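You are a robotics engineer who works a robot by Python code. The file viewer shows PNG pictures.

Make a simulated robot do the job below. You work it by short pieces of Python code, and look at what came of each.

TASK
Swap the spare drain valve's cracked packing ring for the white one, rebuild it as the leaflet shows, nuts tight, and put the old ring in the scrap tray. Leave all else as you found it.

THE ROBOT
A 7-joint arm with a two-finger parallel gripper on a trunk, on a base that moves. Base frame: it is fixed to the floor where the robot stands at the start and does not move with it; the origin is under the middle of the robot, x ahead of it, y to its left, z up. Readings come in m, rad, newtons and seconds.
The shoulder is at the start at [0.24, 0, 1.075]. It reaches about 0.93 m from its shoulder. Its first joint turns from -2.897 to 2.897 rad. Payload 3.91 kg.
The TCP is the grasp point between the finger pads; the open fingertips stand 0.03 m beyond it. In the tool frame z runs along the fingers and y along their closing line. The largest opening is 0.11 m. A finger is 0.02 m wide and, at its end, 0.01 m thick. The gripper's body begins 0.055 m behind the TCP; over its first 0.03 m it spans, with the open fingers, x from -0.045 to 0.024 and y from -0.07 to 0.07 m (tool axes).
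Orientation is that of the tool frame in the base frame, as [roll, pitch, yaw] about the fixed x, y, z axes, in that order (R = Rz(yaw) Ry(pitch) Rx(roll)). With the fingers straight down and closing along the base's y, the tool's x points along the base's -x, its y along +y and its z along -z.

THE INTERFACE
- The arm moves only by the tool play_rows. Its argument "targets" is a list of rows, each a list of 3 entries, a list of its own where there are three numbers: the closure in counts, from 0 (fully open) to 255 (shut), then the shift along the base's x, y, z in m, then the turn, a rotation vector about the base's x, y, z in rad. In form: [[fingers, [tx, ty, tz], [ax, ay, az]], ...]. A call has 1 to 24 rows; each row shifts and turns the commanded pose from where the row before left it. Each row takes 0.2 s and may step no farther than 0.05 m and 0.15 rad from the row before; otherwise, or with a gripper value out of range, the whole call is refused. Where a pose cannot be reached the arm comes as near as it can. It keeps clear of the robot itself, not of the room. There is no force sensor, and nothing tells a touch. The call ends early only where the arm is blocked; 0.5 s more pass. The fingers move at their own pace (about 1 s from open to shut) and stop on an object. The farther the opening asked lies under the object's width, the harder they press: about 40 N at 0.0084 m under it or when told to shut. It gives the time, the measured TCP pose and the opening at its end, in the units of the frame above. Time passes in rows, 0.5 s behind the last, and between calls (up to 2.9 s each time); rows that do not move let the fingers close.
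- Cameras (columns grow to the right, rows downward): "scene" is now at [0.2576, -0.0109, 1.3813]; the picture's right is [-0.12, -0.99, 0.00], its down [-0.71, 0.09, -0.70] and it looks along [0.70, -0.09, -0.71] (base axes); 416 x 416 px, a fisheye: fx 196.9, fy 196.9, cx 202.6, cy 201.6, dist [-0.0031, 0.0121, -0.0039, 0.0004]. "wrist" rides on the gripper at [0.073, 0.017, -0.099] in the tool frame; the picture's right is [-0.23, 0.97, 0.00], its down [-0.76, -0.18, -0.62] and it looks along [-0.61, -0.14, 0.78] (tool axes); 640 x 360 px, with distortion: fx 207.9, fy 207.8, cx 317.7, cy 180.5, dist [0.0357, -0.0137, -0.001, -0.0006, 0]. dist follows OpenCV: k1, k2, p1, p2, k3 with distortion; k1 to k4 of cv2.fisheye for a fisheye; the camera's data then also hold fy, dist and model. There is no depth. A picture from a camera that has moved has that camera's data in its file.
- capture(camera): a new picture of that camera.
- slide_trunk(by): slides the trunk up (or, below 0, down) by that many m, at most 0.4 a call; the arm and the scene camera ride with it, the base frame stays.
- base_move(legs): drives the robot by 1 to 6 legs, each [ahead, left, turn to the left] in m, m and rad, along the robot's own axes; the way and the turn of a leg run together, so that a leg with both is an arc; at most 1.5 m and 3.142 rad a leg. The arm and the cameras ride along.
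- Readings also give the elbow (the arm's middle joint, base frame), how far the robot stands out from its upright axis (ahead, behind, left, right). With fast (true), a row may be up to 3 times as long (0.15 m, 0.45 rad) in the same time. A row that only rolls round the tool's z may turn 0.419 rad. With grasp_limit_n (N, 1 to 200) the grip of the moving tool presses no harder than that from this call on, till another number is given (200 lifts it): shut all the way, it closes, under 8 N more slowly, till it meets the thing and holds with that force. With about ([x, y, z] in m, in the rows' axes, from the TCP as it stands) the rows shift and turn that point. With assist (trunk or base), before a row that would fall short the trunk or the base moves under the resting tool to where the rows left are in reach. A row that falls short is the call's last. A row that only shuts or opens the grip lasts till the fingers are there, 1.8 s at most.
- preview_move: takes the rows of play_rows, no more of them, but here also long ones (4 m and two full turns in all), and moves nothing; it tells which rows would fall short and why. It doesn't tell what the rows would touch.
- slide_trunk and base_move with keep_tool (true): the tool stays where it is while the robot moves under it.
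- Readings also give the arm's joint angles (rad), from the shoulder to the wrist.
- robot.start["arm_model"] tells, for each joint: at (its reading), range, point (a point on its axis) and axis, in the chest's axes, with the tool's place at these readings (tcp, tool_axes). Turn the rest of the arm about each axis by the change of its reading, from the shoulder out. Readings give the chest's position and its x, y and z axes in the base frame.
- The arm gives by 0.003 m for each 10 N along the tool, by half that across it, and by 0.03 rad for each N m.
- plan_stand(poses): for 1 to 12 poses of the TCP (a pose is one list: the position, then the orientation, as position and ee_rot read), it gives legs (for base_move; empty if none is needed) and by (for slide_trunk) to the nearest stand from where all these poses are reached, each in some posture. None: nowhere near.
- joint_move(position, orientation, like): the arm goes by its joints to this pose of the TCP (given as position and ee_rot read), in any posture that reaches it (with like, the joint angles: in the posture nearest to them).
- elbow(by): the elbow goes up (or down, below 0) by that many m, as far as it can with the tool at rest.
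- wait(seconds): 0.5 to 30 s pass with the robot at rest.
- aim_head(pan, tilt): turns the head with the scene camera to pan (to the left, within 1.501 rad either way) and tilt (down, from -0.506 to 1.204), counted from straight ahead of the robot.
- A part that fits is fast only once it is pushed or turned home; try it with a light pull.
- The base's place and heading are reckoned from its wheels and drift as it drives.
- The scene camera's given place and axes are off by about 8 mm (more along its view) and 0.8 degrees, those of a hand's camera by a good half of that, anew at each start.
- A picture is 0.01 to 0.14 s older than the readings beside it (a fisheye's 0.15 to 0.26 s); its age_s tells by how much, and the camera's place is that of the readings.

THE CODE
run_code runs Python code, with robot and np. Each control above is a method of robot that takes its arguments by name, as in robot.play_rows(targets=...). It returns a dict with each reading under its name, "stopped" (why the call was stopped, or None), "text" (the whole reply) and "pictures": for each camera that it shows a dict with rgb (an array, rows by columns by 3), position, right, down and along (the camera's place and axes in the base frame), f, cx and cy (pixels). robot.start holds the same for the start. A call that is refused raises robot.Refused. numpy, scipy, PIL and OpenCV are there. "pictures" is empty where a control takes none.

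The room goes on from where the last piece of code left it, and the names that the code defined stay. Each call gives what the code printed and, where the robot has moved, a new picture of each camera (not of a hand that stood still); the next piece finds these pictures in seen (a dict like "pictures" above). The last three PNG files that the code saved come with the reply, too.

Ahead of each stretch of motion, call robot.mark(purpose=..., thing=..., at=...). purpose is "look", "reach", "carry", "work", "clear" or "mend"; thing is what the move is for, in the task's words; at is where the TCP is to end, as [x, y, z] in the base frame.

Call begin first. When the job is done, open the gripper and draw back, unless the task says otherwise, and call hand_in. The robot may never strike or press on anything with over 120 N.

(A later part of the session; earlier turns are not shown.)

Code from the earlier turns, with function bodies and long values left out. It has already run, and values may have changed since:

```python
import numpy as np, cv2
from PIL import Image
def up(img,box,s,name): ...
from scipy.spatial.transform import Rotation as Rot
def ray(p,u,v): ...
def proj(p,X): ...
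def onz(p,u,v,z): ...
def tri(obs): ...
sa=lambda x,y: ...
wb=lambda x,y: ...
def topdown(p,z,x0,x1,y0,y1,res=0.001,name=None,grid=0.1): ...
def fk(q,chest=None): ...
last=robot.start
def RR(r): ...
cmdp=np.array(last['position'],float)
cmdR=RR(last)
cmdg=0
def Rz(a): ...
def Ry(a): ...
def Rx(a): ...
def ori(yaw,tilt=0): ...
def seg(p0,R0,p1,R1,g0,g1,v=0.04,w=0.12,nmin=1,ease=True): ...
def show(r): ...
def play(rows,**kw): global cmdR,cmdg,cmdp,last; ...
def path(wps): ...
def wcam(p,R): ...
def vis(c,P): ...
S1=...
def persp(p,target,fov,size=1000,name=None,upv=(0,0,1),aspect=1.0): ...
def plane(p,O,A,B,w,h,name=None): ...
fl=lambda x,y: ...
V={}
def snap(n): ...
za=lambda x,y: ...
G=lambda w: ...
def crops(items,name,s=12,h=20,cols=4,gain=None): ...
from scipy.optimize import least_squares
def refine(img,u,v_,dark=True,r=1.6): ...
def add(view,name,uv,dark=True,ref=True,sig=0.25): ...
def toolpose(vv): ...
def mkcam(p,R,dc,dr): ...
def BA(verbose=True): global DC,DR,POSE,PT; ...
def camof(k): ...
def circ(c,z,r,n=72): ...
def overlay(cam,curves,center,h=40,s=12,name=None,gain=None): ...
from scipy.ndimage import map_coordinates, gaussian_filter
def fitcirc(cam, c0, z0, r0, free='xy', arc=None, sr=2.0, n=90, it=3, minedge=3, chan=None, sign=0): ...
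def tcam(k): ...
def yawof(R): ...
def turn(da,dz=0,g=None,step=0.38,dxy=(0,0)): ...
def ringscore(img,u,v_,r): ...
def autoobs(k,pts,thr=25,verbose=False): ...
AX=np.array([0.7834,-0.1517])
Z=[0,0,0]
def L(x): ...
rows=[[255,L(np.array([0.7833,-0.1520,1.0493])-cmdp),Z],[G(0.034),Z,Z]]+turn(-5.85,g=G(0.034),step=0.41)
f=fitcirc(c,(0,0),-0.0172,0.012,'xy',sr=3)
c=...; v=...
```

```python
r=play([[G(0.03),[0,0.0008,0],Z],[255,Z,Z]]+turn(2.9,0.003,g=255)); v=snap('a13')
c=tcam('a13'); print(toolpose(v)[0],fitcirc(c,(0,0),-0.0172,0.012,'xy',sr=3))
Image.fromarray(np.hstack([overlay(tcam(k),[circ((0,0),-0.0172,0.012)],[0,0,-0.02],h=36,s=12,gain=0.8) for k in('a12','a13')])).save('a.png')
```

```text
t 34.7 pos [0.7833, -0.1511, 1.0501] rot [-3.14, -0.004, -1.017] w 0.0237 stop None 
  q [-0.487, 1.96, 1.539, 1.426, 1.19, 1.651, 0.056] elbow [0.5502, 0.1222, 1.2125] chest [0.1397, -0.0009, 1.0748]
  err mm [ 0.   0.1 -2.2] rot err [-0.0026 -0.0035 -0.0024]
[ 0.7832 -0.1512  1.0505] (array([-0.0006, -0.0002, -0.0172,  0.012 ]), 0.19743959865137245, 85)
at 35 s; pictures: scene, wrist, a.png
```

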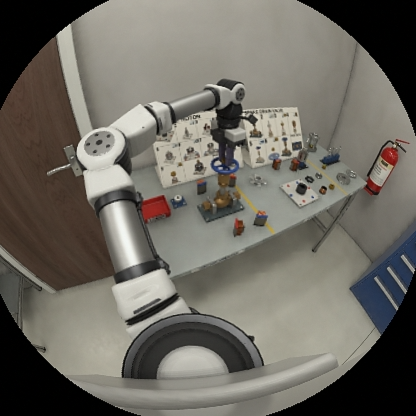

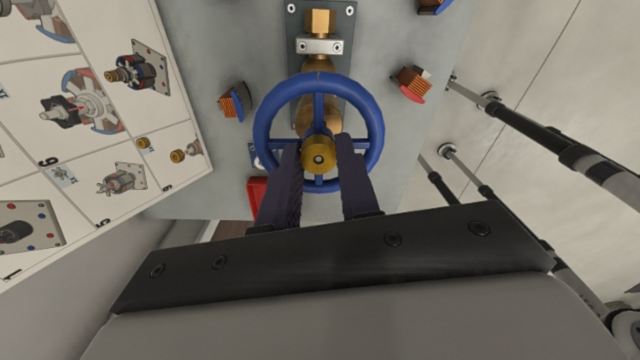

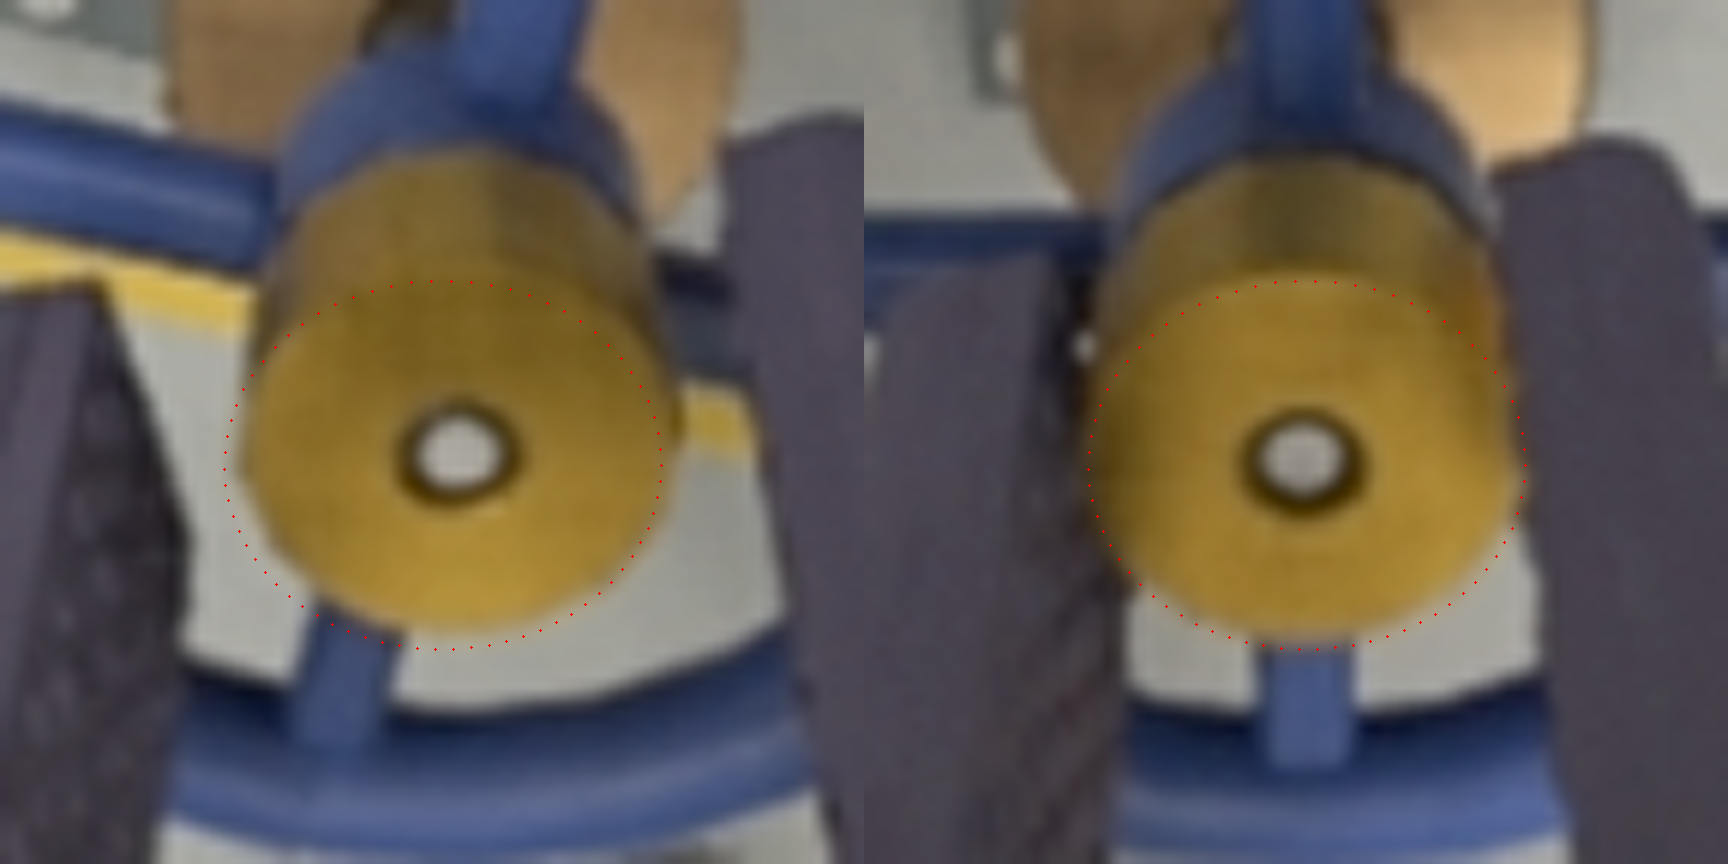

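```python
r=play(turn(2.95,0.002,g=255)); v=snap('a14')
c=tcam('a14'); print(toolpose(v)[0],fitcirc(c,(0,0),-0.0172,0.012,'xy',sr=3))
Image.fromarray(np.hstack([overlay(tcam(k),[circ((0,0),-0.0172,0.012)],[0,0,-0.02],h=36,s=12,gain=0.8) for k in('a11','a14')])).save('a.png')
```

```text
t 36.9 pos [0.7835, -0.1528, 1.0495] rot [-3.138, 0.004, 1.937] w 0.0237 stop None 
  q [-0.483, 2.026, 1.62, 1.421, 1.11, 1.59, -2.869] elbow [0.5423, 0.1168, 1.2312] chest [0.1399, -0.0009, 1.0752]
  err mm [ 0.2 -1.6 -4.8] rot err [-0.005   0.0019  0.0016]
[ 0.7833 -0.1518  1.0504] (array([-0.0006, -0.0002, -0.0172,  0.012 ]), 0.19354973512045745, 88)
at 37 s; pictures: scene, wrist, a.png
```

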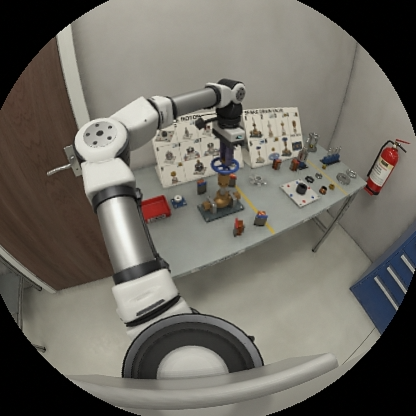

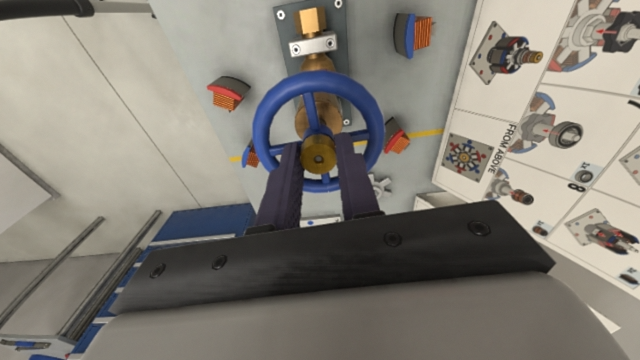

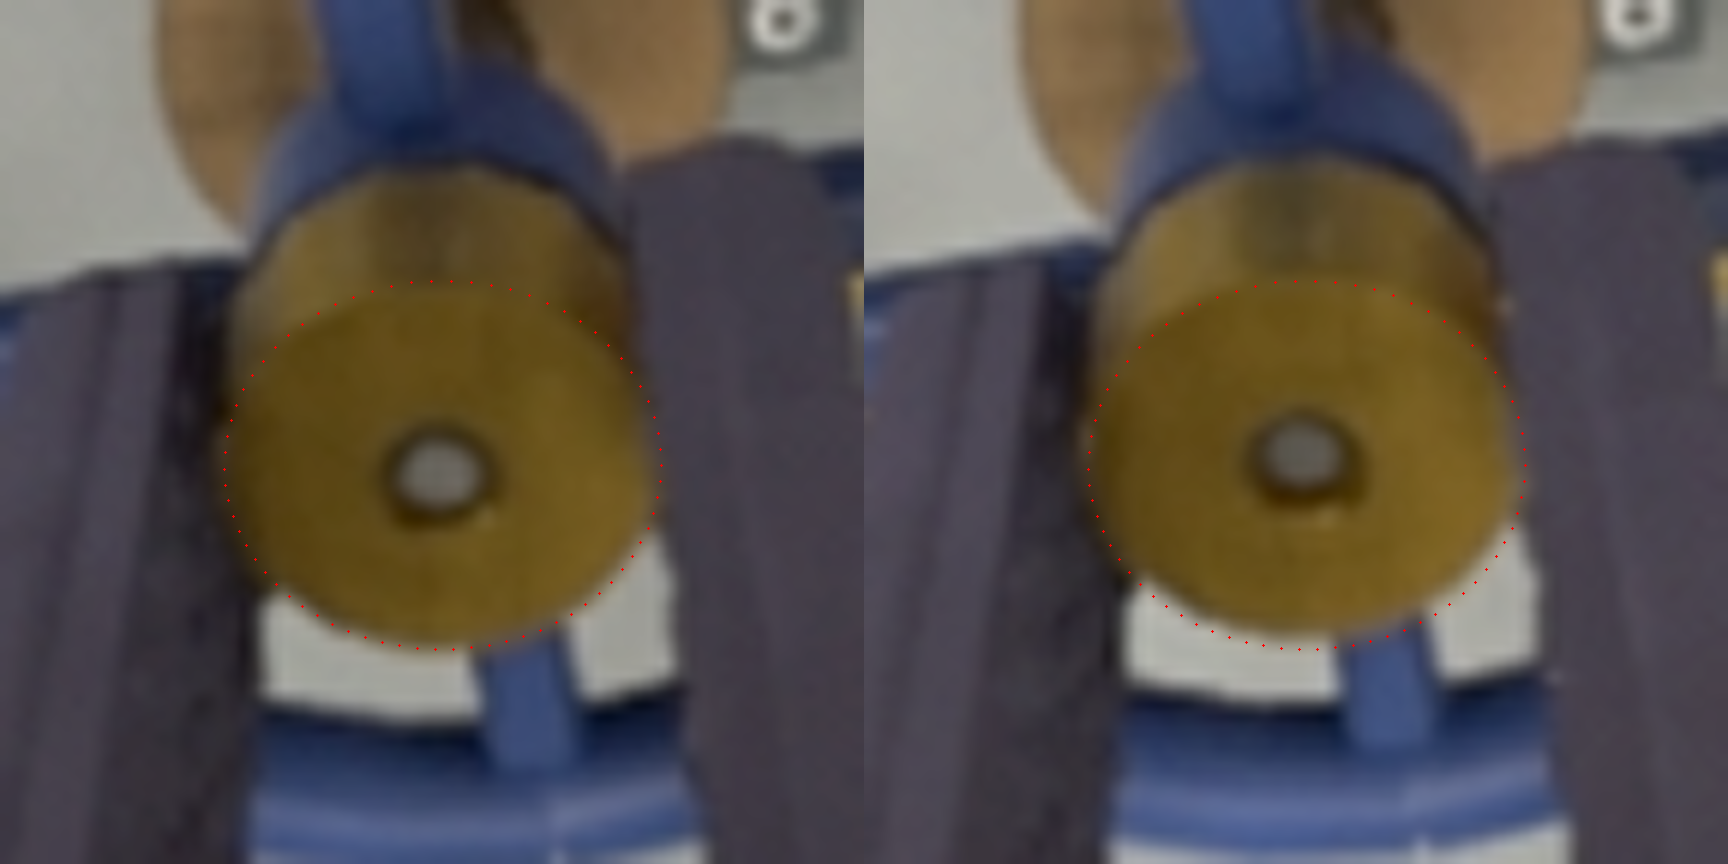

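```python
cnt=[20]
def nsnap(pre='k'):
    cnt[0]+=1; k='%s%d'%(pre,cnt[0]); snap(k); return k
def unscrew_stroke(zc,gopen,ztop,rad,lift,bias=0.004,arc=None):
    rows=[[255,L(np.array([AX[0],AX[1]-0.0002,zc])-cmdp),Z],[G(gopen),Z,Z]]+turn(-5.85,g=G(gopen),step=0.41)
    play(rows); k=nsnap()
    f=fitcirc(tcam(k),(0,0),ztop,rad,'xy',sr=3,arc=arc); print(k,toolpose(V[k])[0],f)
    off=f[0][:2]
    if np.hypot(*off)>0.0025: return None
    pre=[]
    if np.hypot(*off)>0.0007: pre=[[G(gopen-0.004),L(Rz(yawof(cmdR))@np.r_[off*0.6,0]),Z]]
    play(pre+[[255,Z,Z]]+turn(5.85,lift+bias,g=255,step=0.41)); k=nsnap()
    p=toolpose(V[k])[0]; print(k,p,'lag',p[2]-cmdp[2],fitcirc(tcam(k),(0,0),ztop,rad,'xy',sr=3,arc=arc))
    return k,p[2]-cmdp[2]
zc=1.0500
for i in range(2):
    res=unscrew_stroke(zc,0.034,-0.0172,0.012,0.0009); zc+=0.0009
    if res is None or res[1]>-0.0018: break
Image.fromarray(np.hstack([overlay(tcam(k),[circ((0,0),-0.0172,0.012)],[0,0,-0.02],h=36,s=12,gain=0.8) for k in('a14','k%d'%cnt[0])])).save('a.png')
```

```text
t 41.1 pos [0.7842, -0.1518, 1.0498] rot [-3.136, 0.002, 2.364] w 0.0338 stop None 
  q [-0.459, 1.791, 1.356, 1.417, 1.375, 1.808, 2.915] elbow [0.571, 0.1217, 1.1631] chest [0.1396, -0.0003, 1.0753]
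  err mm [ 0.8  0.1 -0.2] rot err [-0.0054  0.0025 -0.0046]
k21 [ 0.7844 -0.1524  1.0494] (array([-0.0003, -0.0005, -0.0172,  0.012 ]), 0.20502843103995438, 87)
t 45.6 pos [0.7835, -0.152, 1.0499] rot [-3.136, 0.002, 1.935] w 0.0239 stop None 
  q [-0.482, 2.011, 1.6, 1.417, 1.126, 1.609, -2.873] elbow [0.5456, 0.1206, 1.2255] chest [0.1415, -0.0012, 1.074]
  err mm [ 0.1 -0.1 -5. ] rot err [-0.0039  0.0045 -0.0004]
k22 [ 0.7837 -0.1515  1.0506] lag -0.004323301344132835 (array([-0.0004, -0.0003, -0.0172,  0.012 ]), 0.15000282729575815, 84)
t 50.0 pos [0.7834, -0.1511, 1.051] rot [-3.139, -0.001, 2.358] w 0.0337 stop None 
  q [-0.459, 1.789, 1.344, 1.417, 1.379, 1.822, 2.915] elbow [0.5682, 0.1247, 1.1575] chest [0.139, 0.0001, 1.0727]
  err mm [0.  0.8 0.1] rot err [-0.0011  0.0025 -0.0106]
k23 [ 0.783  -0.152   1.0506] (array([ 0.0011, -0.0004, -0.0172,  0.012 ]), 0.1937311090150942, 88)
t 54.3 pos [0.783, -0.1514, 1.0537] rot [-3.14, 0.003, 1.932] w 0.0239 stop None 
  q [-0.483, 1.991, 1.569, 1.417, 1.154, 1.632, -2.88] elbow [0.5455, 0.1196, 1.2212] chest [0.1397, -0.0007, 1.0746]
  err mm [-0.7044  1.1165 -2.1   ] rot err [-0.0034  0.0004 -0.0034]
k24 [ 0.7827 -0.1516  1.0538] lag -0.0020034055560813613 (array([ 0.0004, -0.0003, -0.0172,  0.012 ]), 0.1107892939015378, 84)
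at 54 s; pictures: scene, wrist, a.png
```

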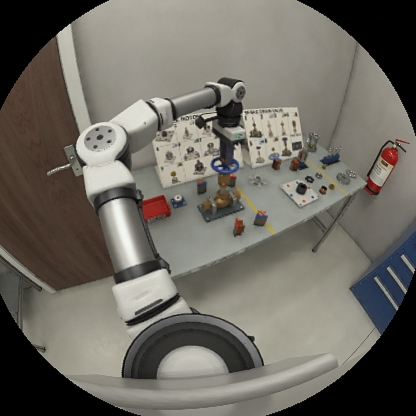

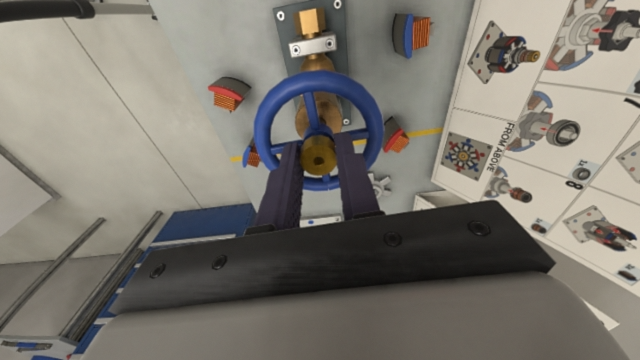

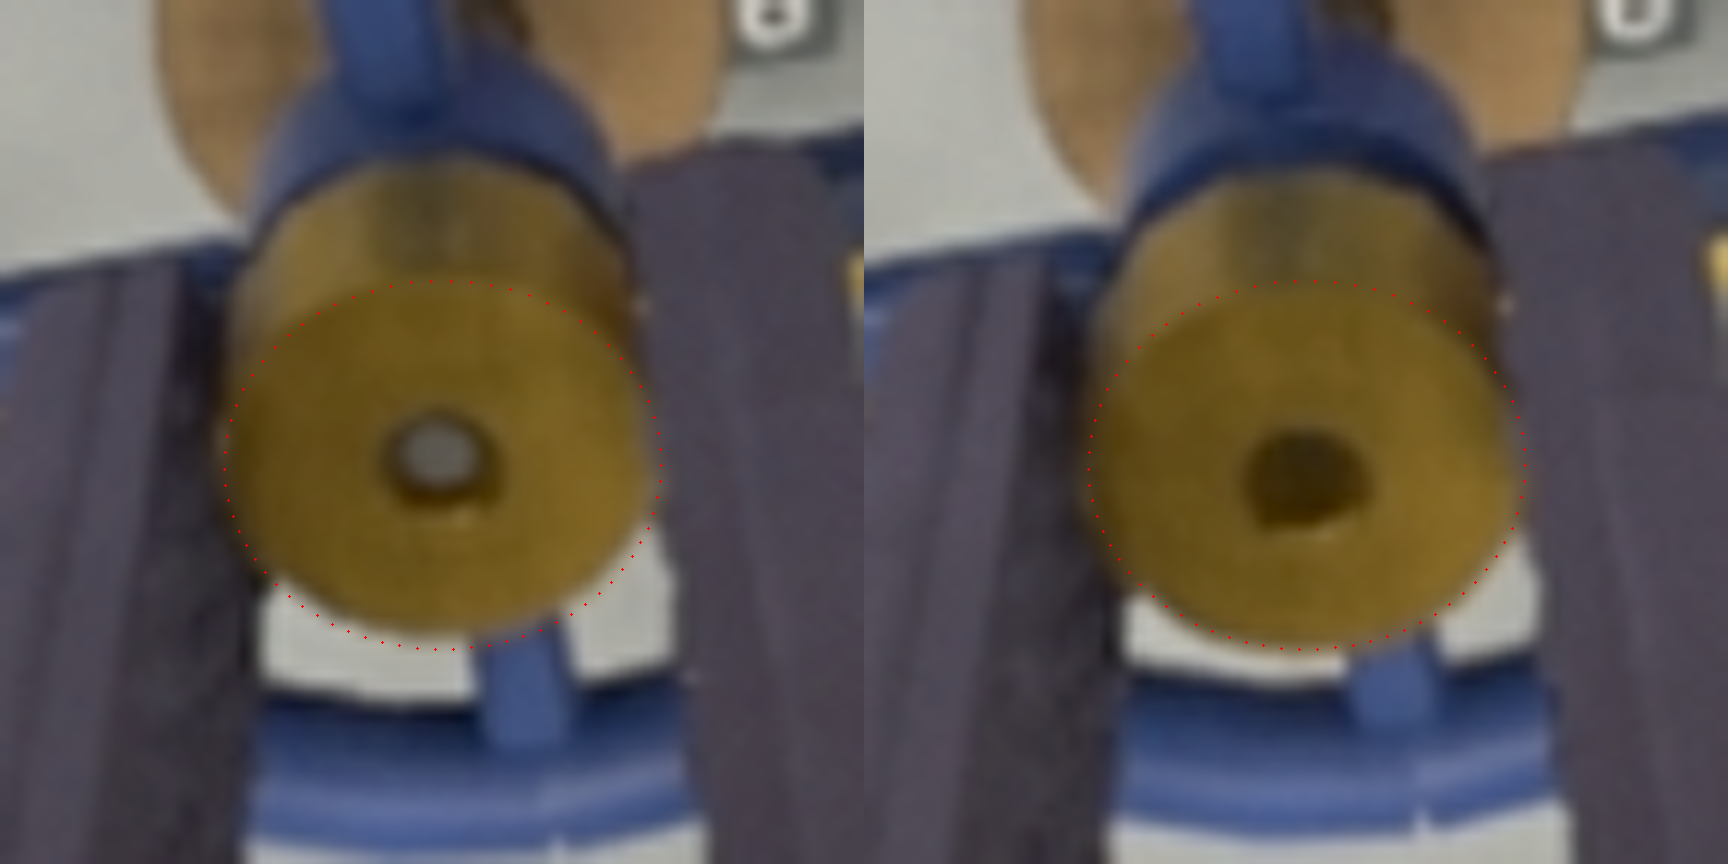

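```python
robot.mark(purpose='carry',thing='wheel nut',at=[float(AX[0]),float(AX[1]),1.075])
r=play([[255,[-0.0002,0.0006,0.002],Z],[255,[0,0,0.003],Z]]); k=nsnap(); p=toolpose(V[k])[0]; print(k,p,p[2]-cmdp[2])
if p[2]>1.0575:
    r=play([[255,[0,0,0.005],Z],[255,[0,0,0.008],Z],[255,[0,0,0.004],Z]]); k=nsnap(); p=toolpose(V[k])[0]; print(k,p,p[2]-cmdp[2])
overlay(tcam(k),[circ((0,0),-0.0172,0.012)],[0,0,-0.035],h=60,s=9,gain=0.8,name='a.png');
topdown(S1,0.80,0.45,1.05,-0.35,0.3,0.0006,'b.png',grid=0.05);
```

```text
t 55.0 pos [0.7839, -0.1522, 1.0589] rot [3.139, -0.002, 1.93] w 0.0239 stop None 
  q [-0.475, 1.997, 1.567, 1.403, 1.15, 1.644, -2.873] elbow [0.5453, 0.1173, 1.2215] chest [0.1396, -0.0007, 1.0746]
  err mm [ 0.3956 -0.2835 -1.9   ] rot err [ 0.0028 -0.0017 -0.0054]
k25 [ 0.7845 -0.1525  1.0594] -0.0013768642506915008
t 56.0 pos [0.7839, -0.1515, 1.0772] rot [3.141, 0.004, 1.927] w 0.0239 stop None 
  q [-0.473, 2.019, 1.55, 1.379, 1.131, 1.669, -2.861] elbow [0.5457, 0.1191, 1.2306] chest [0.1396, -0.0008, 1.0746]
  err mm [ 0.3956  0.4165 -0.6   ] rot err [-0.0035 -0.002  -0.0084]
k26 [ 0.7837 -0.1516  1.0776] -0.0002212017520637488
at 56 s; pictures: scene, wrist, a.png, b.png
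```

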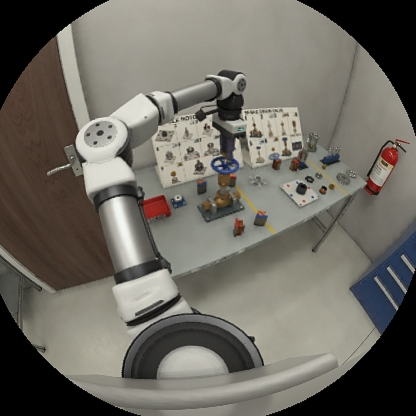

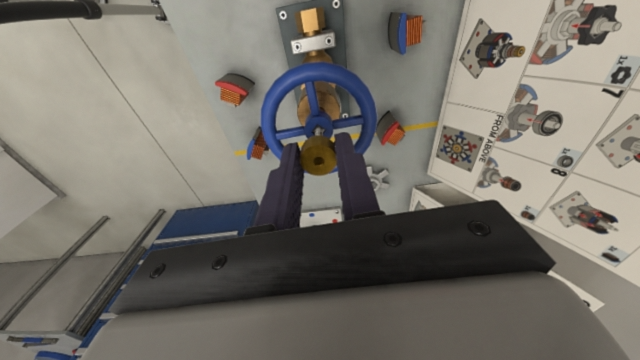

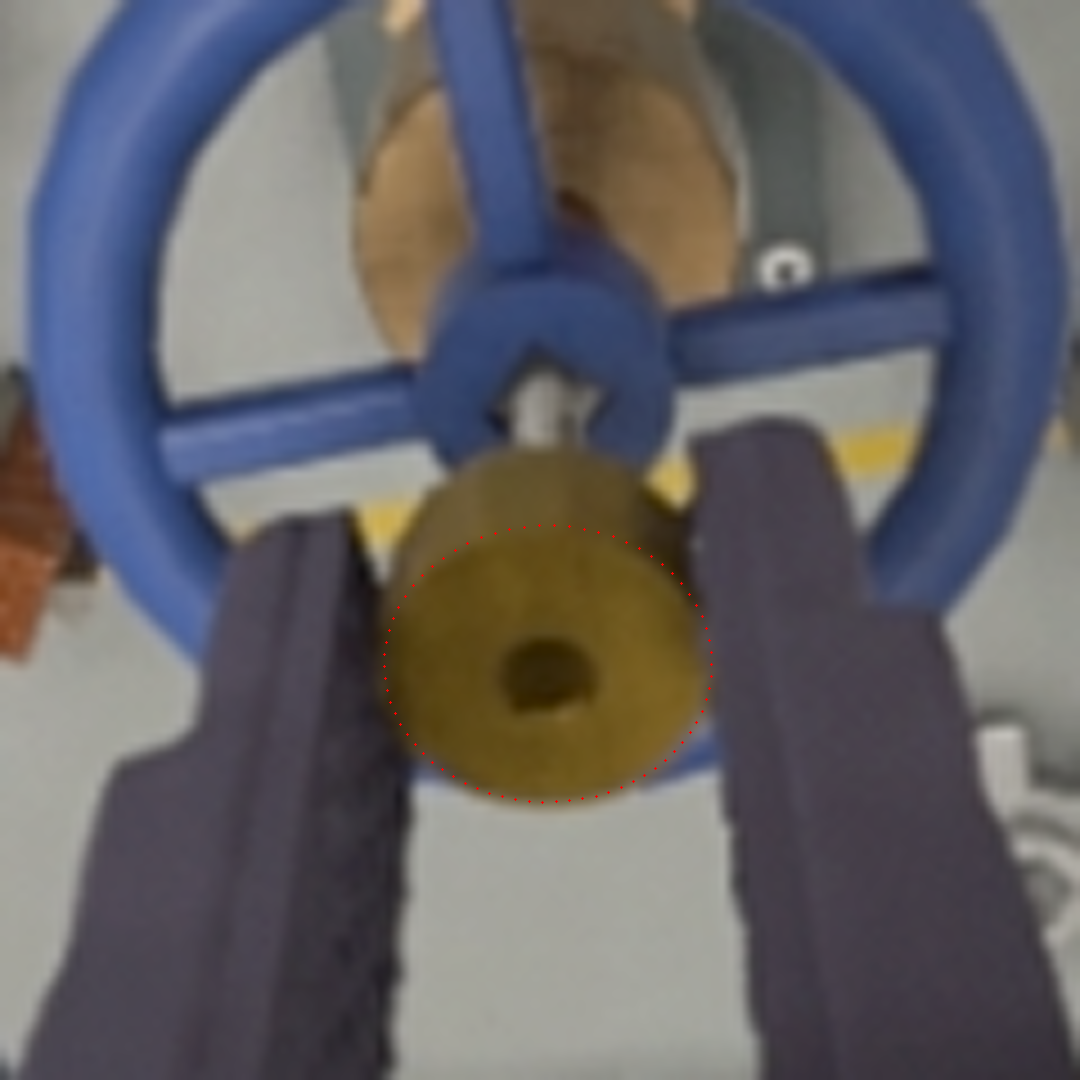

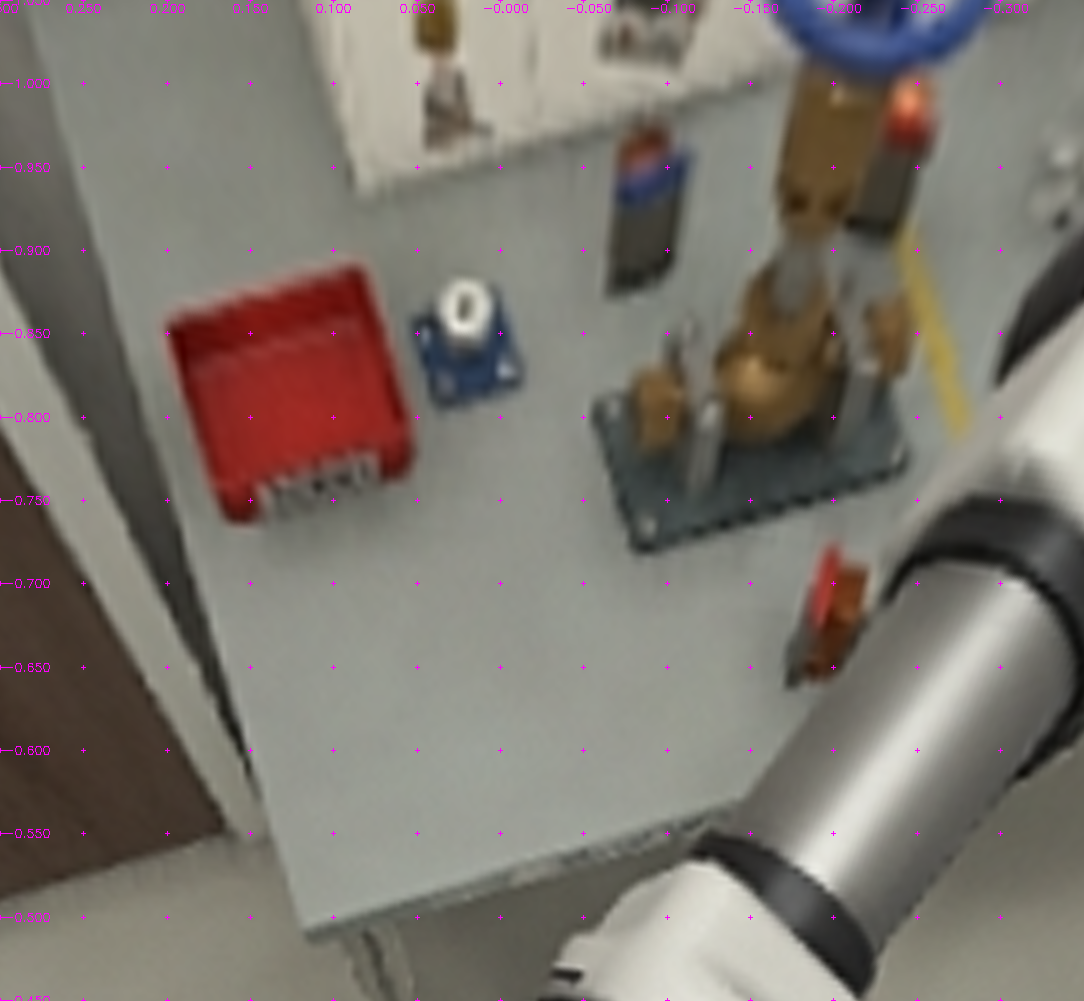

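```python
from math import comb
yawc=-0.8+np.pi/2+np.pi*0.75+1.95   # unwrapped commanded yaw
print(yawc,yawof(cmdR)%(2*np.pi))
def cyaw():
    global yawc
    y=yawof(cmdR); yawc=y+2*np.pi*np.round((2.2-last['joint angles'][6]-y)/(2*np.pi)); return yawc
def bez(ctrl,yaw1=None,g1=None,v=0.04,w=0.14,gspan=(0,1),yspan=(0,1),p0=None,y0=None,g0=None,soft=0.35):
    p0=cmdp if p0 is None else np.array(p0); y0=cyaw() if y0 is None else y0; g0=cmdg if g0 is None else g0
    yaw1=y0 if yaw1 is None else yaw1; g1=g0 if g1 is None else g1
    C=np.array([p0]+[np.array(c,float) for c in ctrl]); m=len(C)-1; t=np.linspace(0,1,400)
    P=sum(comb(m,i)*((1-t)**(m-i)*t**i)[:,None]*C[i] for i in range(m+1))
    s=np.r_[0,np.cumsum(np.linalg.norm(np.diff(P,axis=0),axis=1))]; Ln=s[-1]
    n=1
    while True:
        wts=np.ones(n)
        if n>=4: wts[0]=0.5;wts[-1]=soft;wts[-2]=0.7
        elif n>=2: wts[-1]=0.5
        u=np.r_[0,np.cumsum(wts)/wts.sum()]
        fy=np.clip((u-yspan[0])/(yspan[1]-yspan[0]),0,1)
        if np.diff(u).max()*Ln<=v and np.abs(np.diff(fy)*(yaw1-y0)).max()<=w: break
        n+=1
    Q=np.stack([np.interp(u*Ln,s,P[:,i]) for i in range(3)],1); fg=np.clip((u-gspan[0])/(gspan[1]-gspan[0]),0,1)
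    return [[int(round(g0+(g1-g0)*fg[i+1])),L(Q[i+1]-Q[i]),[0,0,float((fy[i+1]-fy[i])*(yaw1-y0))]] for i in range(n)]
def go(rows,purpose=None,thing=None,**kw):
    for i in range(0,len(rows),24):
        if i==0:
            pv=robot.preview_move(targets=rows[:24])['text']
            if 'every row' not in pv: print('PREVIEW',pv); raise Exception('unreachable')
    if purpose: robot.mark(purpose=purpose,thing=thing,at=L(cmdp+np.sum([r[1] for r in rows],0)))
    play(rows,**kw); k=nsnap(); p=toolpose(V[k])[0]; print(k,'tcp',p,'minus cmd',(p-cmdp)*1000,'yaw',round(cyaw(),3)); return k
NUTP=np.array([0.625,-0.075])
rows=bez([(0.66,-0.09,1.09),(*NUTP,1.0),(*NUTP,0.845)],yaw1=3.5); print(len(rows))
k=go(rows,'carry','wheel nut')
```

```text
5.076990816987242 5.076990816987243
13
t 58.9 pos [0.6242, -0.0749, 0.8437] rot [-3.141, 0.005, 0.358] w 0.0239 stop None 
  q [-0.894, 1.642, 1.681, 2.187, 1.571, 1.442, -1.644] elbow [0.4932, 0.2583, 1.0971] chest [0.1397, -0.0008, 1.0745]
  err mm [-0.8  0.1 -1.3] rot err [-0.0012  0.0049 -0.0004]
k27 tcp [ 0.6243 -0.0752  0.8443] minus cmd [-0.6656 -0.2078 -0.7282] yaw 3.5
at 59 s; pictures: scene, wrist
```

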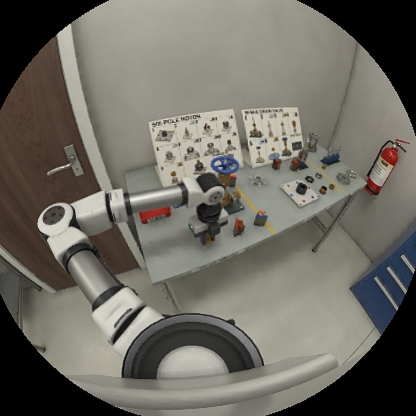

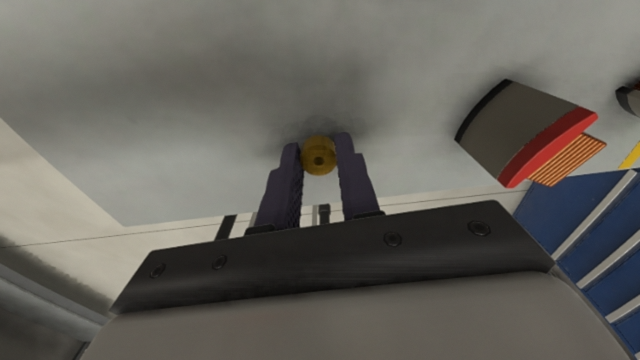

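```python
c=camof(k)
print(tri([(c,507.5,79),(camof('a2'),*za(322,143))]),tri([(c,454.5,137.5),(camof('a2'),*za(449,265))]))
print(tri([(c,454.5,137.5),(camof('a2'),*za(322,143))]),tri([(c,507.5,79),(camof('a2'),*za(449,265))]))
```

```text
(array([ 0.6692, -0.1582,  0.8437]), [0.0180737874471324, 0.01807378744713221]) (array([ 0.6646, -0.1709,  0.8164]), [0.019882875276869043, 0.019882875276868925])
(array([ 0.6402, -0.1731,  0.8034]), [0.0006010186701749942, 0.0006010186701751501]) (array([ 0.6812, -0.182 ,  0.8054]), [0.000449733611137657, 0.0004497336111376591])
at 59 s; pictures: none, as the robot has not moved
```

```python
k=go([[255,[0,0,-0.008],Z],[255,[0,0,-0.005],Z],[255,[0,0,-0.003],Z]],'carry','wheel nut')
print(fitcirc(tcam(k),(0,0),-0.0172,0.012,'xy',sr=3))
```

```text
t 59.9 pos [0.6242, -0.0756, 0.8301] rot [-3.141, 0.004, 0.358] w 0.0239 stop None 
  q [-0.888, 1.627, 1.714, 2.182, 1.602, 1.424, -1.648] elbow [0.4943, 0.2573, 1.0878] chest [0.1393, -0.0007, 1.0746]
  err mm [-0.8 -0.6  1.1] rot err [-0.0008  0.004  -0.0004]
k28 tcp [ 0.6245 -0.0758  0.8308] minus cmd [-0.5307 -0.7629  1.8321] yaw 3.5
(array([ 0.0003, -0.0003, -0.0172,  0.012 ]), 0.22043188539834002, 83)
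at 60 s; pictures: scene, wrist
```

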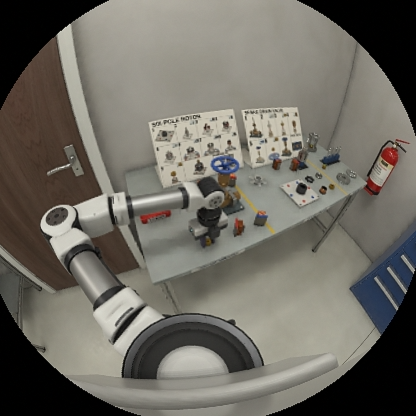

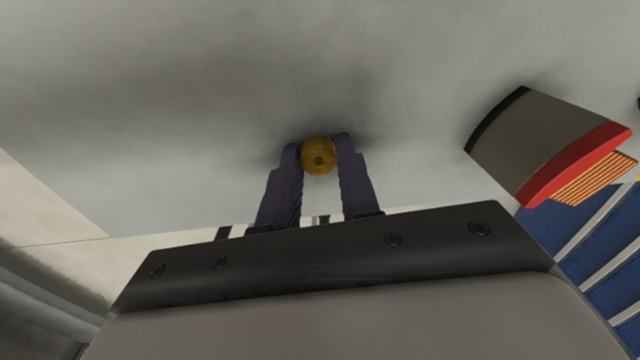

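```python
robot.mark(purpose='clear',thing='wheel nut',at=L(cmdp+[0,0,0.0015]))
play([[255,[0,0,0.0015],Z],[G(0.04),Z,Z]]); k=nsnap(); KNUT=k
f=fitcirc(tcam(k),(0,0),-0.0172,0.012,'xy',sr=3); print(k,f,toolpose(V[k])[0]); NUTCMD=(cmdp.copy(),cyaw())
print(fitcirc(camof(k),NUTP,0.8136,0.012,'xy',sr=3))
def torus_sil(cam,c,z,R,r,side):
    a=np.linspace(0,2*np.pi,120,endpoint=False); e=np.c_[np.cos(a),np.sin(a),0*a]; C=np.array([c[0],c[1],z])+R*e
    t=np.c_[-np.sin(a),np.cos(a),0*a]; d=C-cam['position']; n=np.cross(t,d); n/=np.linalg.norm(n,axis=1)[:,None]
    n*=np.sign((n*e).sum(1))[:,None]
    return C+side*r*n
def fittorus(cam,par,free,sr=3,it=3):
    par=np.array(par,float); idx=['xyzRr'.index(ch) for ch in free]
    im=cam['rgb'].astype(float); img=gaussian_filter((im[...,2]-im[...,0])/(im.sum(2)+30)*300,0.4)
    for k in range(it):
        Es=[]
        for side in (1,-1):
            uv=proj(cam,torus_sil(cam,par[:2],par[2],par[3],par[4],side)); nn=uv-proj(cam,torus_sil(cam,par[:2],par[2],par[3],0,side)); nn/=np.linalg.norm(nn,axis=1)[:,None]
            s_=sr if k==0 else 1.5
            ss=np.arange(-s_-0.5,s_+0.51,0.1); Q=uv[:,None]+ss[None,:,None]*nn[:,None]
            I=map_coordinates(img,[Q[...,1],Q[...,0]],order=3,mode='nearest'); I2=np.stack([map_coordinates(im[...,ch],[Q[...,1],Q[...,0]],order=3,mode='nearest') for ch in range(3)],-1)
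            g0=-(I[:,10:]-I[:,:-10]); g=np.linalg.norm(I2[:,10:]-I2[:,:-10],axis=2)*(g0>2); j=g.argmax(1); ok=(g.max(1)>10)&(j>0)&(j<g.shape[1]-1)
            Es.append((side,uv+ss[5:-5][j][:,None]*nn,nn,ok))
        def res(x):
            q=par.copy();q[idx]=x
            return np.concatenate([((proj(cam,torus_sil(cam,q[:2],q[2],q[3],q[4],sd))-E)*nn).sum(1)[ok] for sd,E,nn,ok in Es])
        s=least_squares(res,par[idx],x_scale=0.001,loss='cauchy',f_scale=0.3); par[idx]=s.x
    return par,float(np.median(abs(s.fun))),len(s.fun)
for kk in ('a1','a2','a3','a5','a6','a7','k26'):
    print(kk,fittorus(camof(kk),[*AX,1.010,0.043,0.006],'zRr',sr=4))
c=camof('k26'); f=fittorus(c,[*AX,1.010,0.043,0.006],'zRr',sr=4)[0]
print('hub',fitcirc(c,AX,1.016,0.0125,'zr',sr=3))
overlay(c,[torus_sil(c,f[:2],*f[2:],1),torus_sil(c,f[:2],*f[2:],-1),circ(AX,1.016,0.0125)],[*AX,1.01],h=62,s=9,gain=0.8,name='a.png');
```

```text
t 60.8 pos [0.6241, -0.0756, 0.83] rot [-3.14, 0.002, 0.359] w 0.0396 stop None 
  q [-0.89, 1.627, 1.712, 2.183, 1.606, 1.422, -1.649] elbow [0.4937, 0.258, 1.0875] chest [0.1395, -0.0008, 1.0746]
  err mm [-0.9 -0.6 -0.5] rot err [0.0008 0.0024 0.0006]
k29 (array([-0.0006,  0.0001, -0.0172,  0.012 ]), 0.10124738767078936, 90) [ 0.6248 -0.0754  0.8295]
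(array([ 0.6262, -0.0752,  0.8136,  0.012 ]), 0.28861938175487367, 90)
a1 (array([ 0.7834, -0.1517,  1.0101,  0.0421,  0.0058]), 0.10125618836026647, 228)
a2 (array([ 0.7834, -0.1517,  1.0105,  0.0421,  0.0058]), 0.10673730535147663, 224)
a3 (array([ 0.7834, -0.1517,  1.0104,  0.0423,  0.006 ]), 0.4106191588422482, 179)
a5 (array([ 0.7834, -0.1517,  1.0098,  0.0422,  0.006 ]), 0.20473284117520926, 180)
a6 (array([ 0.7834, -0.1517,  1.011 ,  0.0419,  0.0059]), 0.19077394327752933, 186)
a7 (array([ 0.7834, -0.1517,  1.01  ,  0.0422,  0.0059]), 0.4390641999038048, 177)
k26 (array([ 0.7834, -0.1517,  1.0098,  0.0422,  0.006 ]), 0.4037403078316813, 164)
hub (array([ 0.7834, -0.1517,  1.0164,  0.0121]), 0.21716811122065455, 75)
at 61 s; pictures: scene, wrist, a.png
```

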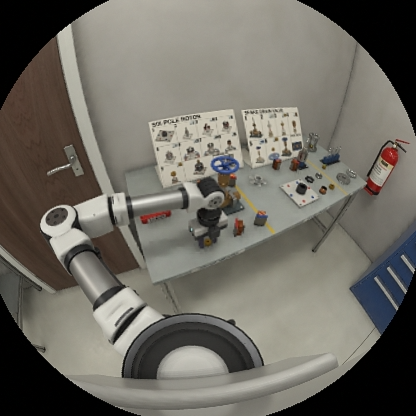

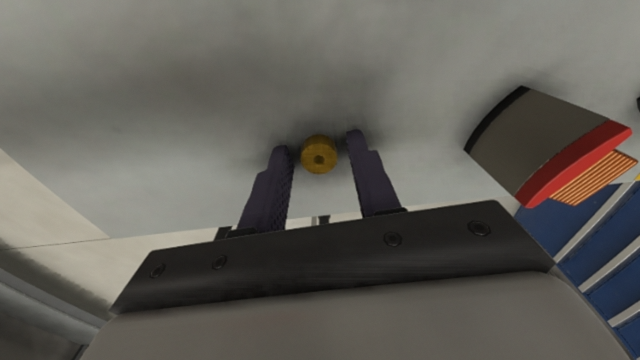

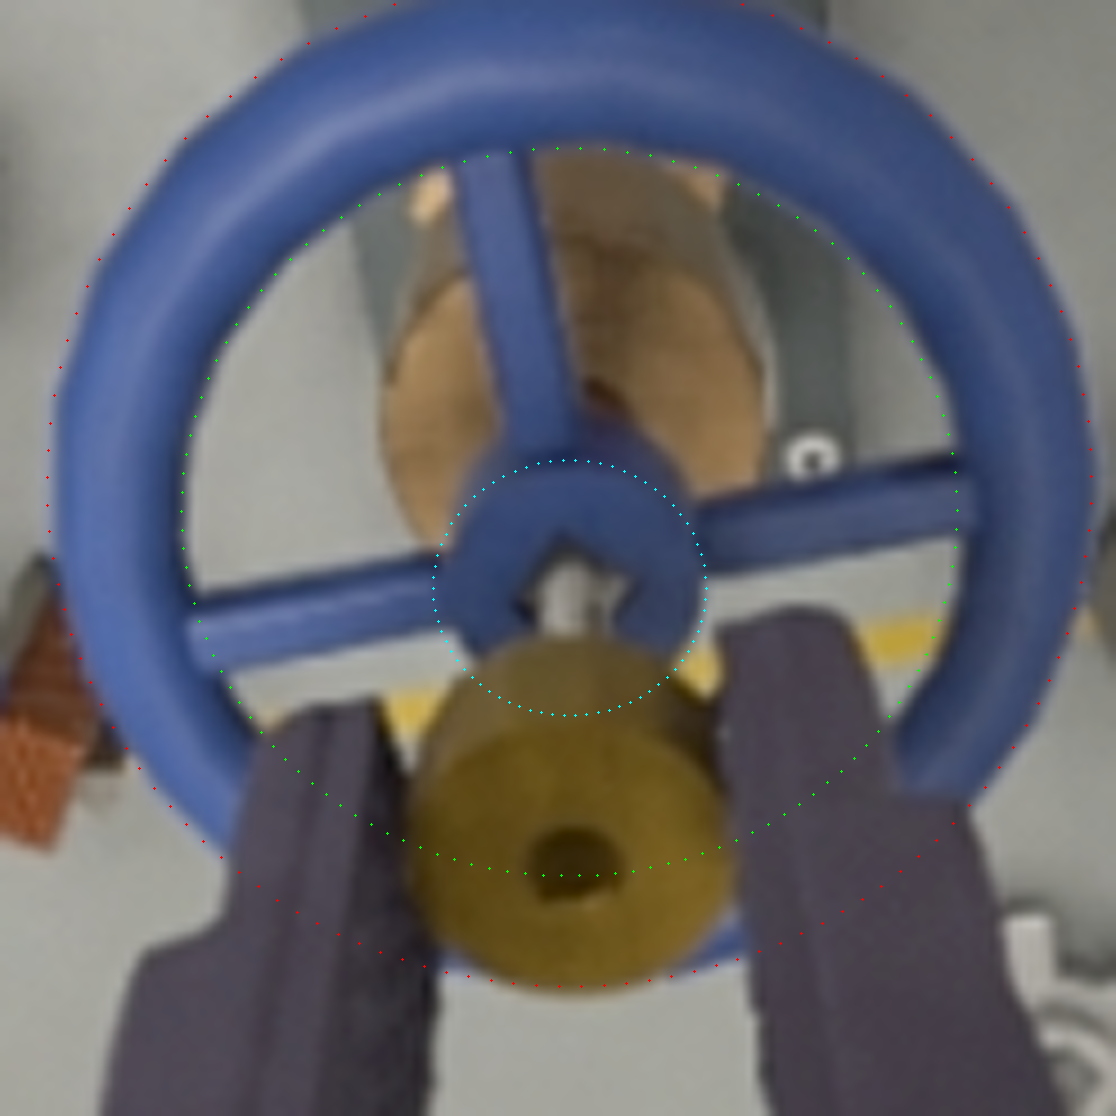

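```python
def polar(cam,c,z,r0,r1,n=720,m=60):
    a=np.linspace(0,2*np.pi,n,endpoint=False); rr=np.linspace(r0,r1,m)
    A_,R_=np.meshgrid(a,rr); P=np.c_[c[0]+(R_*np.cos(A_)).ravel(),c[1]+(R_*np.sin(A_)).ravel(),np.full(A_.size,z)]
    uv=proj(cam,P).astype(np.float32).reshape(m,n,2)
    return cv2.remap(cam['rgb'],uv[...,0],uv[...,1],cv2.INTER_CUBIC)
def spokes(cam,c,z):
    im=polar(cam,c,z,0.02,0.032).astype(float); b=np.clip((im[...,2]-im[...,0])/(im.sum(2)+30)-0.08,0,0.12).mean(0)
    b=gaussian_filter(b,2,mode='wrap'); out=[]
    a=np.arange(720)*0.5
    for i in range(4):
        j=b.argmax(); 
        if b[j]<0.06: break
        idx=(j+np.arange(-40,41))%720; w=b[idx]; ang=(a[j]+(np.arange(-40,41)*0.5*w).sum()/w.sum())%360; out.append((round(ang,1),round(ang%90,1),round(w.sum()*0.5/0.12,1))); b[idx]=0
    return sorted(out)
for kk in ('a1','a2','a5','a6','a7','k24','k26'):
    c=camof(kk); f=fittorus(c,[*AX,1.0103,0.042,0.006],'xy')[0]; print(kk,f[:2],spokes(c,f[:2],1.0103))
ims=[]
for kk in ('a2','k26','a6'):
    c=camof(kk); f=fittorus(c,[*AX,1.0103,0.042,0.006],'xy')[0]; im=polar(c,f[:2],1.0103,0.028,0.056,1440,280).copy()
    for d in range(0,360,15): cv2.putText(im,str(d),(d*4,10),0,0.35,(255,0,0),1); cv2.line(im,(d*4,0),(d*4,20),(255,0,0),1)
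    ims.append(im)
Image.fromarray(np.vstack(ims)).save('a.png')
```

```text
a1 [ 0.7833 -0.1517] [(np.float64(16.7), np.float64(16.7), np.float64(5.1)), (np.float64(105.6), np.float64(15.6), np.float64(16.3)), (np.float64(196.9), np.float64(16.9), np.float64(13.2)), (np.float64(287.6), np.float64(17.6), np.float64(16.2))]
a2 [ 0.7834 -0.1517] [(np.float64(16.9), np.float64(16.9), np.float64(13.0)), (np.float64(106.3), np.float64(16.3), np.float64(13.8)), (np.float64(197.1), np.float64(17.1), np.float64(16.9)), (np.float64(286.6), np.float64(16.6), np.float64(6.5))]
a5 [ 0.783  -0.1518] [(np.float64(201.0), np.float64(21.0), np.float64(14.2)), (np.float64(291.6), np.float64(21.6), np.float64(16.5))]
a6 [ 0.7832 -0.1516] [(np.float64(22.2), np.float64(22.2), np.float64(13.7)), (np.float64(290.4), np.float64(20.4), np.float64(13.5))]
a7 [ 0.7829 -0.1516] [(np.float64(21.8), np.float64(21.8), np.float64(4.1)), (np.float64(109.8), np.float64(19.8), np.float64(13.7))]
k24 [ 0.7825 -0.1518] [(np.float64(21.1), np.float64(21.1), np.float64(5.5)), (np.float64(108.9), np.float64(18.9), np.float64(13.4)), (np.float64(197.1), np.float64(17.1), np.float64(4.9))]
k26 [ 0.7837 -0.1513] [(np.float64(18.8), np.float64(18.8), np.float64(13.4)), (np.float64(108.7), np.float64(18.7), np.float64(13.2)), (np.float64(199.5), np.float64(19.5), np.float64(15.9))]
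at 61 s; pictures: a.png
```

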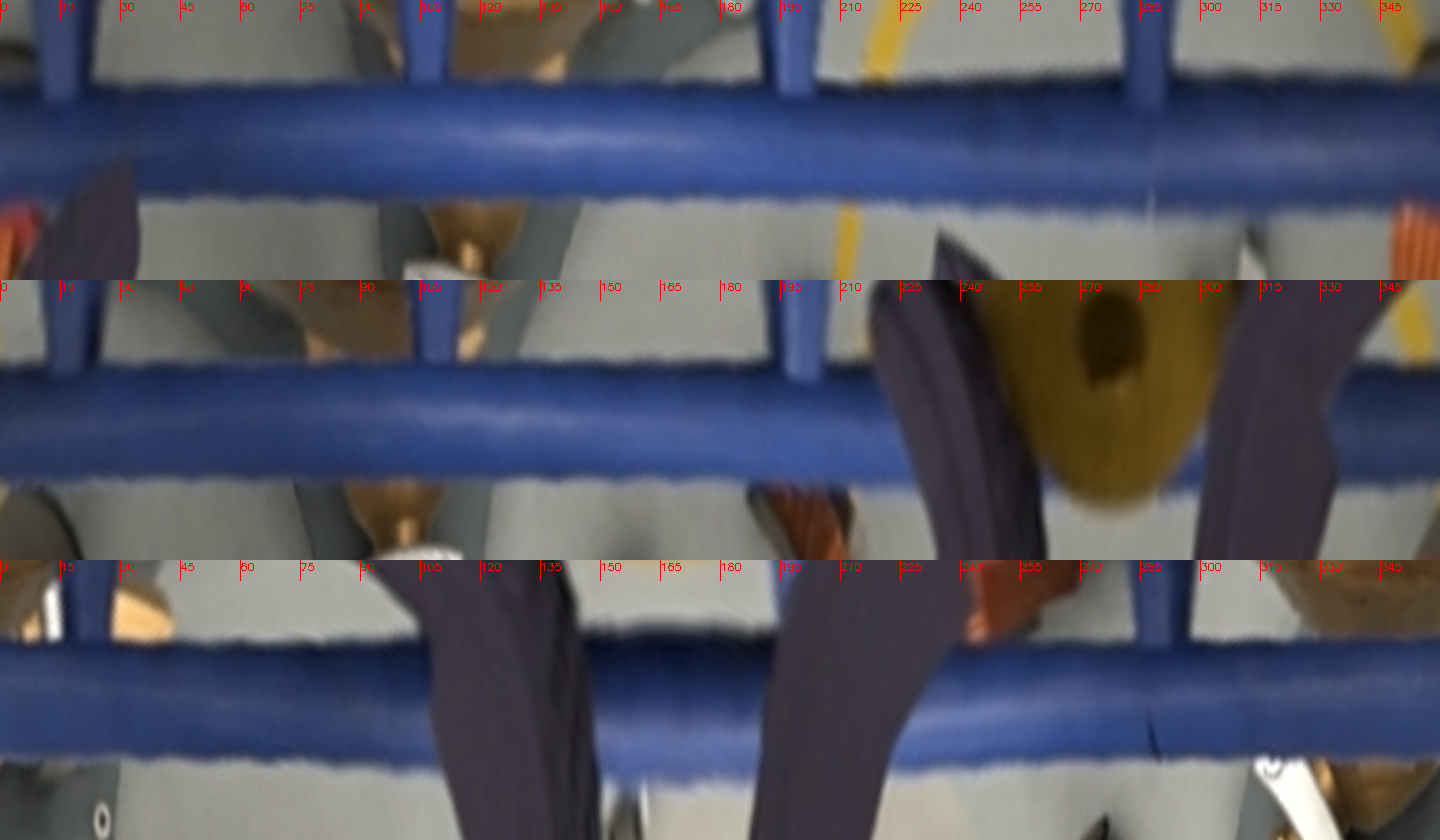

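```python
OBST={'wheel':(AX,0.049,0.99,1.017),'stem':(AX,0.007,0.8,1.032),'gland':(AX,0.023,0.8,0.99),'body':(AX,0.095,0.8,0.865),'pole1':(np.array([0.665,-0.195]),0.035,0.8,0.86),'pole2':(np.array([0.90,-0.085]),0.035,0.8,0.86),'nut':(np.array([0.6255,-0.0753]),0.012,0.8,0.814)}
def handpts(w):
    P=[]
    for sy in(1,-1):
        for z,t,hx in[(0.03,0.011,0.01),(0.015,0.012,0.01),(0.0,0.02,0.011),(-0.03,0.024,0.013),(-0.055,0.024,0.015)]:
            for x in(-hx,0,hx):
                for y in(w/2,w/2+t): P.append([x,sy*y,z])
    for z in(-0.055,-0.085):
        for x in np.linspace(-0.045,0.024,4):
            for y in np.linspace(-0.07,0.07,7): P.append([x,y,z])
    for x in(0.05,0.1):
        for y in(-0.01,0.045):
            for z in(-0.075,-0.125): P.append([x,y,z])
    return np.array(P)
def clear(rows,extra=None,skip=()):
    p,R=cmdp.copy(),cmdR.copy(); g0=cmdg; out={}
    for g,t,a in rows:
        for s_ in range(4):
            p=p+np.array(t)/4; R=Rot.from_rotvec(np.array(a)/4).as_matrix()@R
            w=max(0.11*(1-g/255),last['grip_width'] if g==255 else 0); H=handpts(w)
            if extra is not None: H=np.vstack([H,extra])
            P=p+H@R.T
            for n,(c,r_,z0,z1) in OBST.items():
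                if n in skip: continue
                dr=np.hypot(*(P[:,:2]-c).T)-r_; dz=np.maximum(P[:,2]-z1,z0-P[:,2])
                d=np.where((dr>0)&(dz>0),np.hypot(dr,dz),np.maximum(dr,dz)).min(); out[n]=min(out.get(n,9),round(float(d),4))
    print(len(rows),'rows; clearance',out); return out
YW=np.radians(152+1)
rows=bez([(*NUTP,1.08),(0.66,-0.09,1.13),(*AX,1.12),(*AX,1.06)],yaw1=YW,g1=0,gspan=(0.15,0.7))
cl=clear(rows)
if min(cl.values())>0.006:
    k=go(rows,'reach','handwheel'); c=tcam(k); zt=1.0103-toolpose(V[k])[0][2]
    f=fittorus(c,[0,0,zt,0.042,0.006],'xyz',sr=5); print(f,spokes(c,f[0][:2],f[0][2])); f=f[0]
    overlay(c,[torus_sil(c,f[:2],*f[2:],1),circ(f,f[2]+0.006,0.012),circ(f,f[2]-0.008,0.012),circ(f,f[2]+0.021,0.003)],f[:3],h=45,s=12,gain=0.7,name='a.png');
```

```text
12 rows; clearance {'wheel': 0.0143, 'stem': 0.048, 'gland': 0.0471, 'body': 0.0314, 'pole1': 0.0373, 'pole2': 0.14, 'nut': 0.0076}
t 63.7 pos [0.7833, -0.1524, 1.0603] rot [3.142, -0.001, -0.477] w 0.11 stop None 
  q [-0.464, 1.847, 1.388, 1.408, 1.323, 1.789, -0.52] elbow [0.5647, 0.125, 1.1758] chest [0.1403, 0.0004, 1.0745]
  err mm [-0.1 -0.7  0.3] rot err [-0.0001 -0.0011 -0.0058]
k30 tcp [ 0.7831 -0.1524  1.0602] minus cmd [-0.3176 -0.7283  0.1988] yaw 2.67
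(array([-0.0001, -0.0012, -0.0489,  0.042 ,  0.006 ]), 0.19861681759818445, 230) [(np.float64(46.2), np.float64(46.2), np.float64(13.0)), (np.float64(136.0), np.float64(46.0), np.float64(13.1)), (np.float64(226.8), np.float64(46.8), np.float64(15.2)), (np.float64(315.9), np.float64(45.9), np.float64(12.0))]
at 64 s; pictures: scene, wrist, a.png
```

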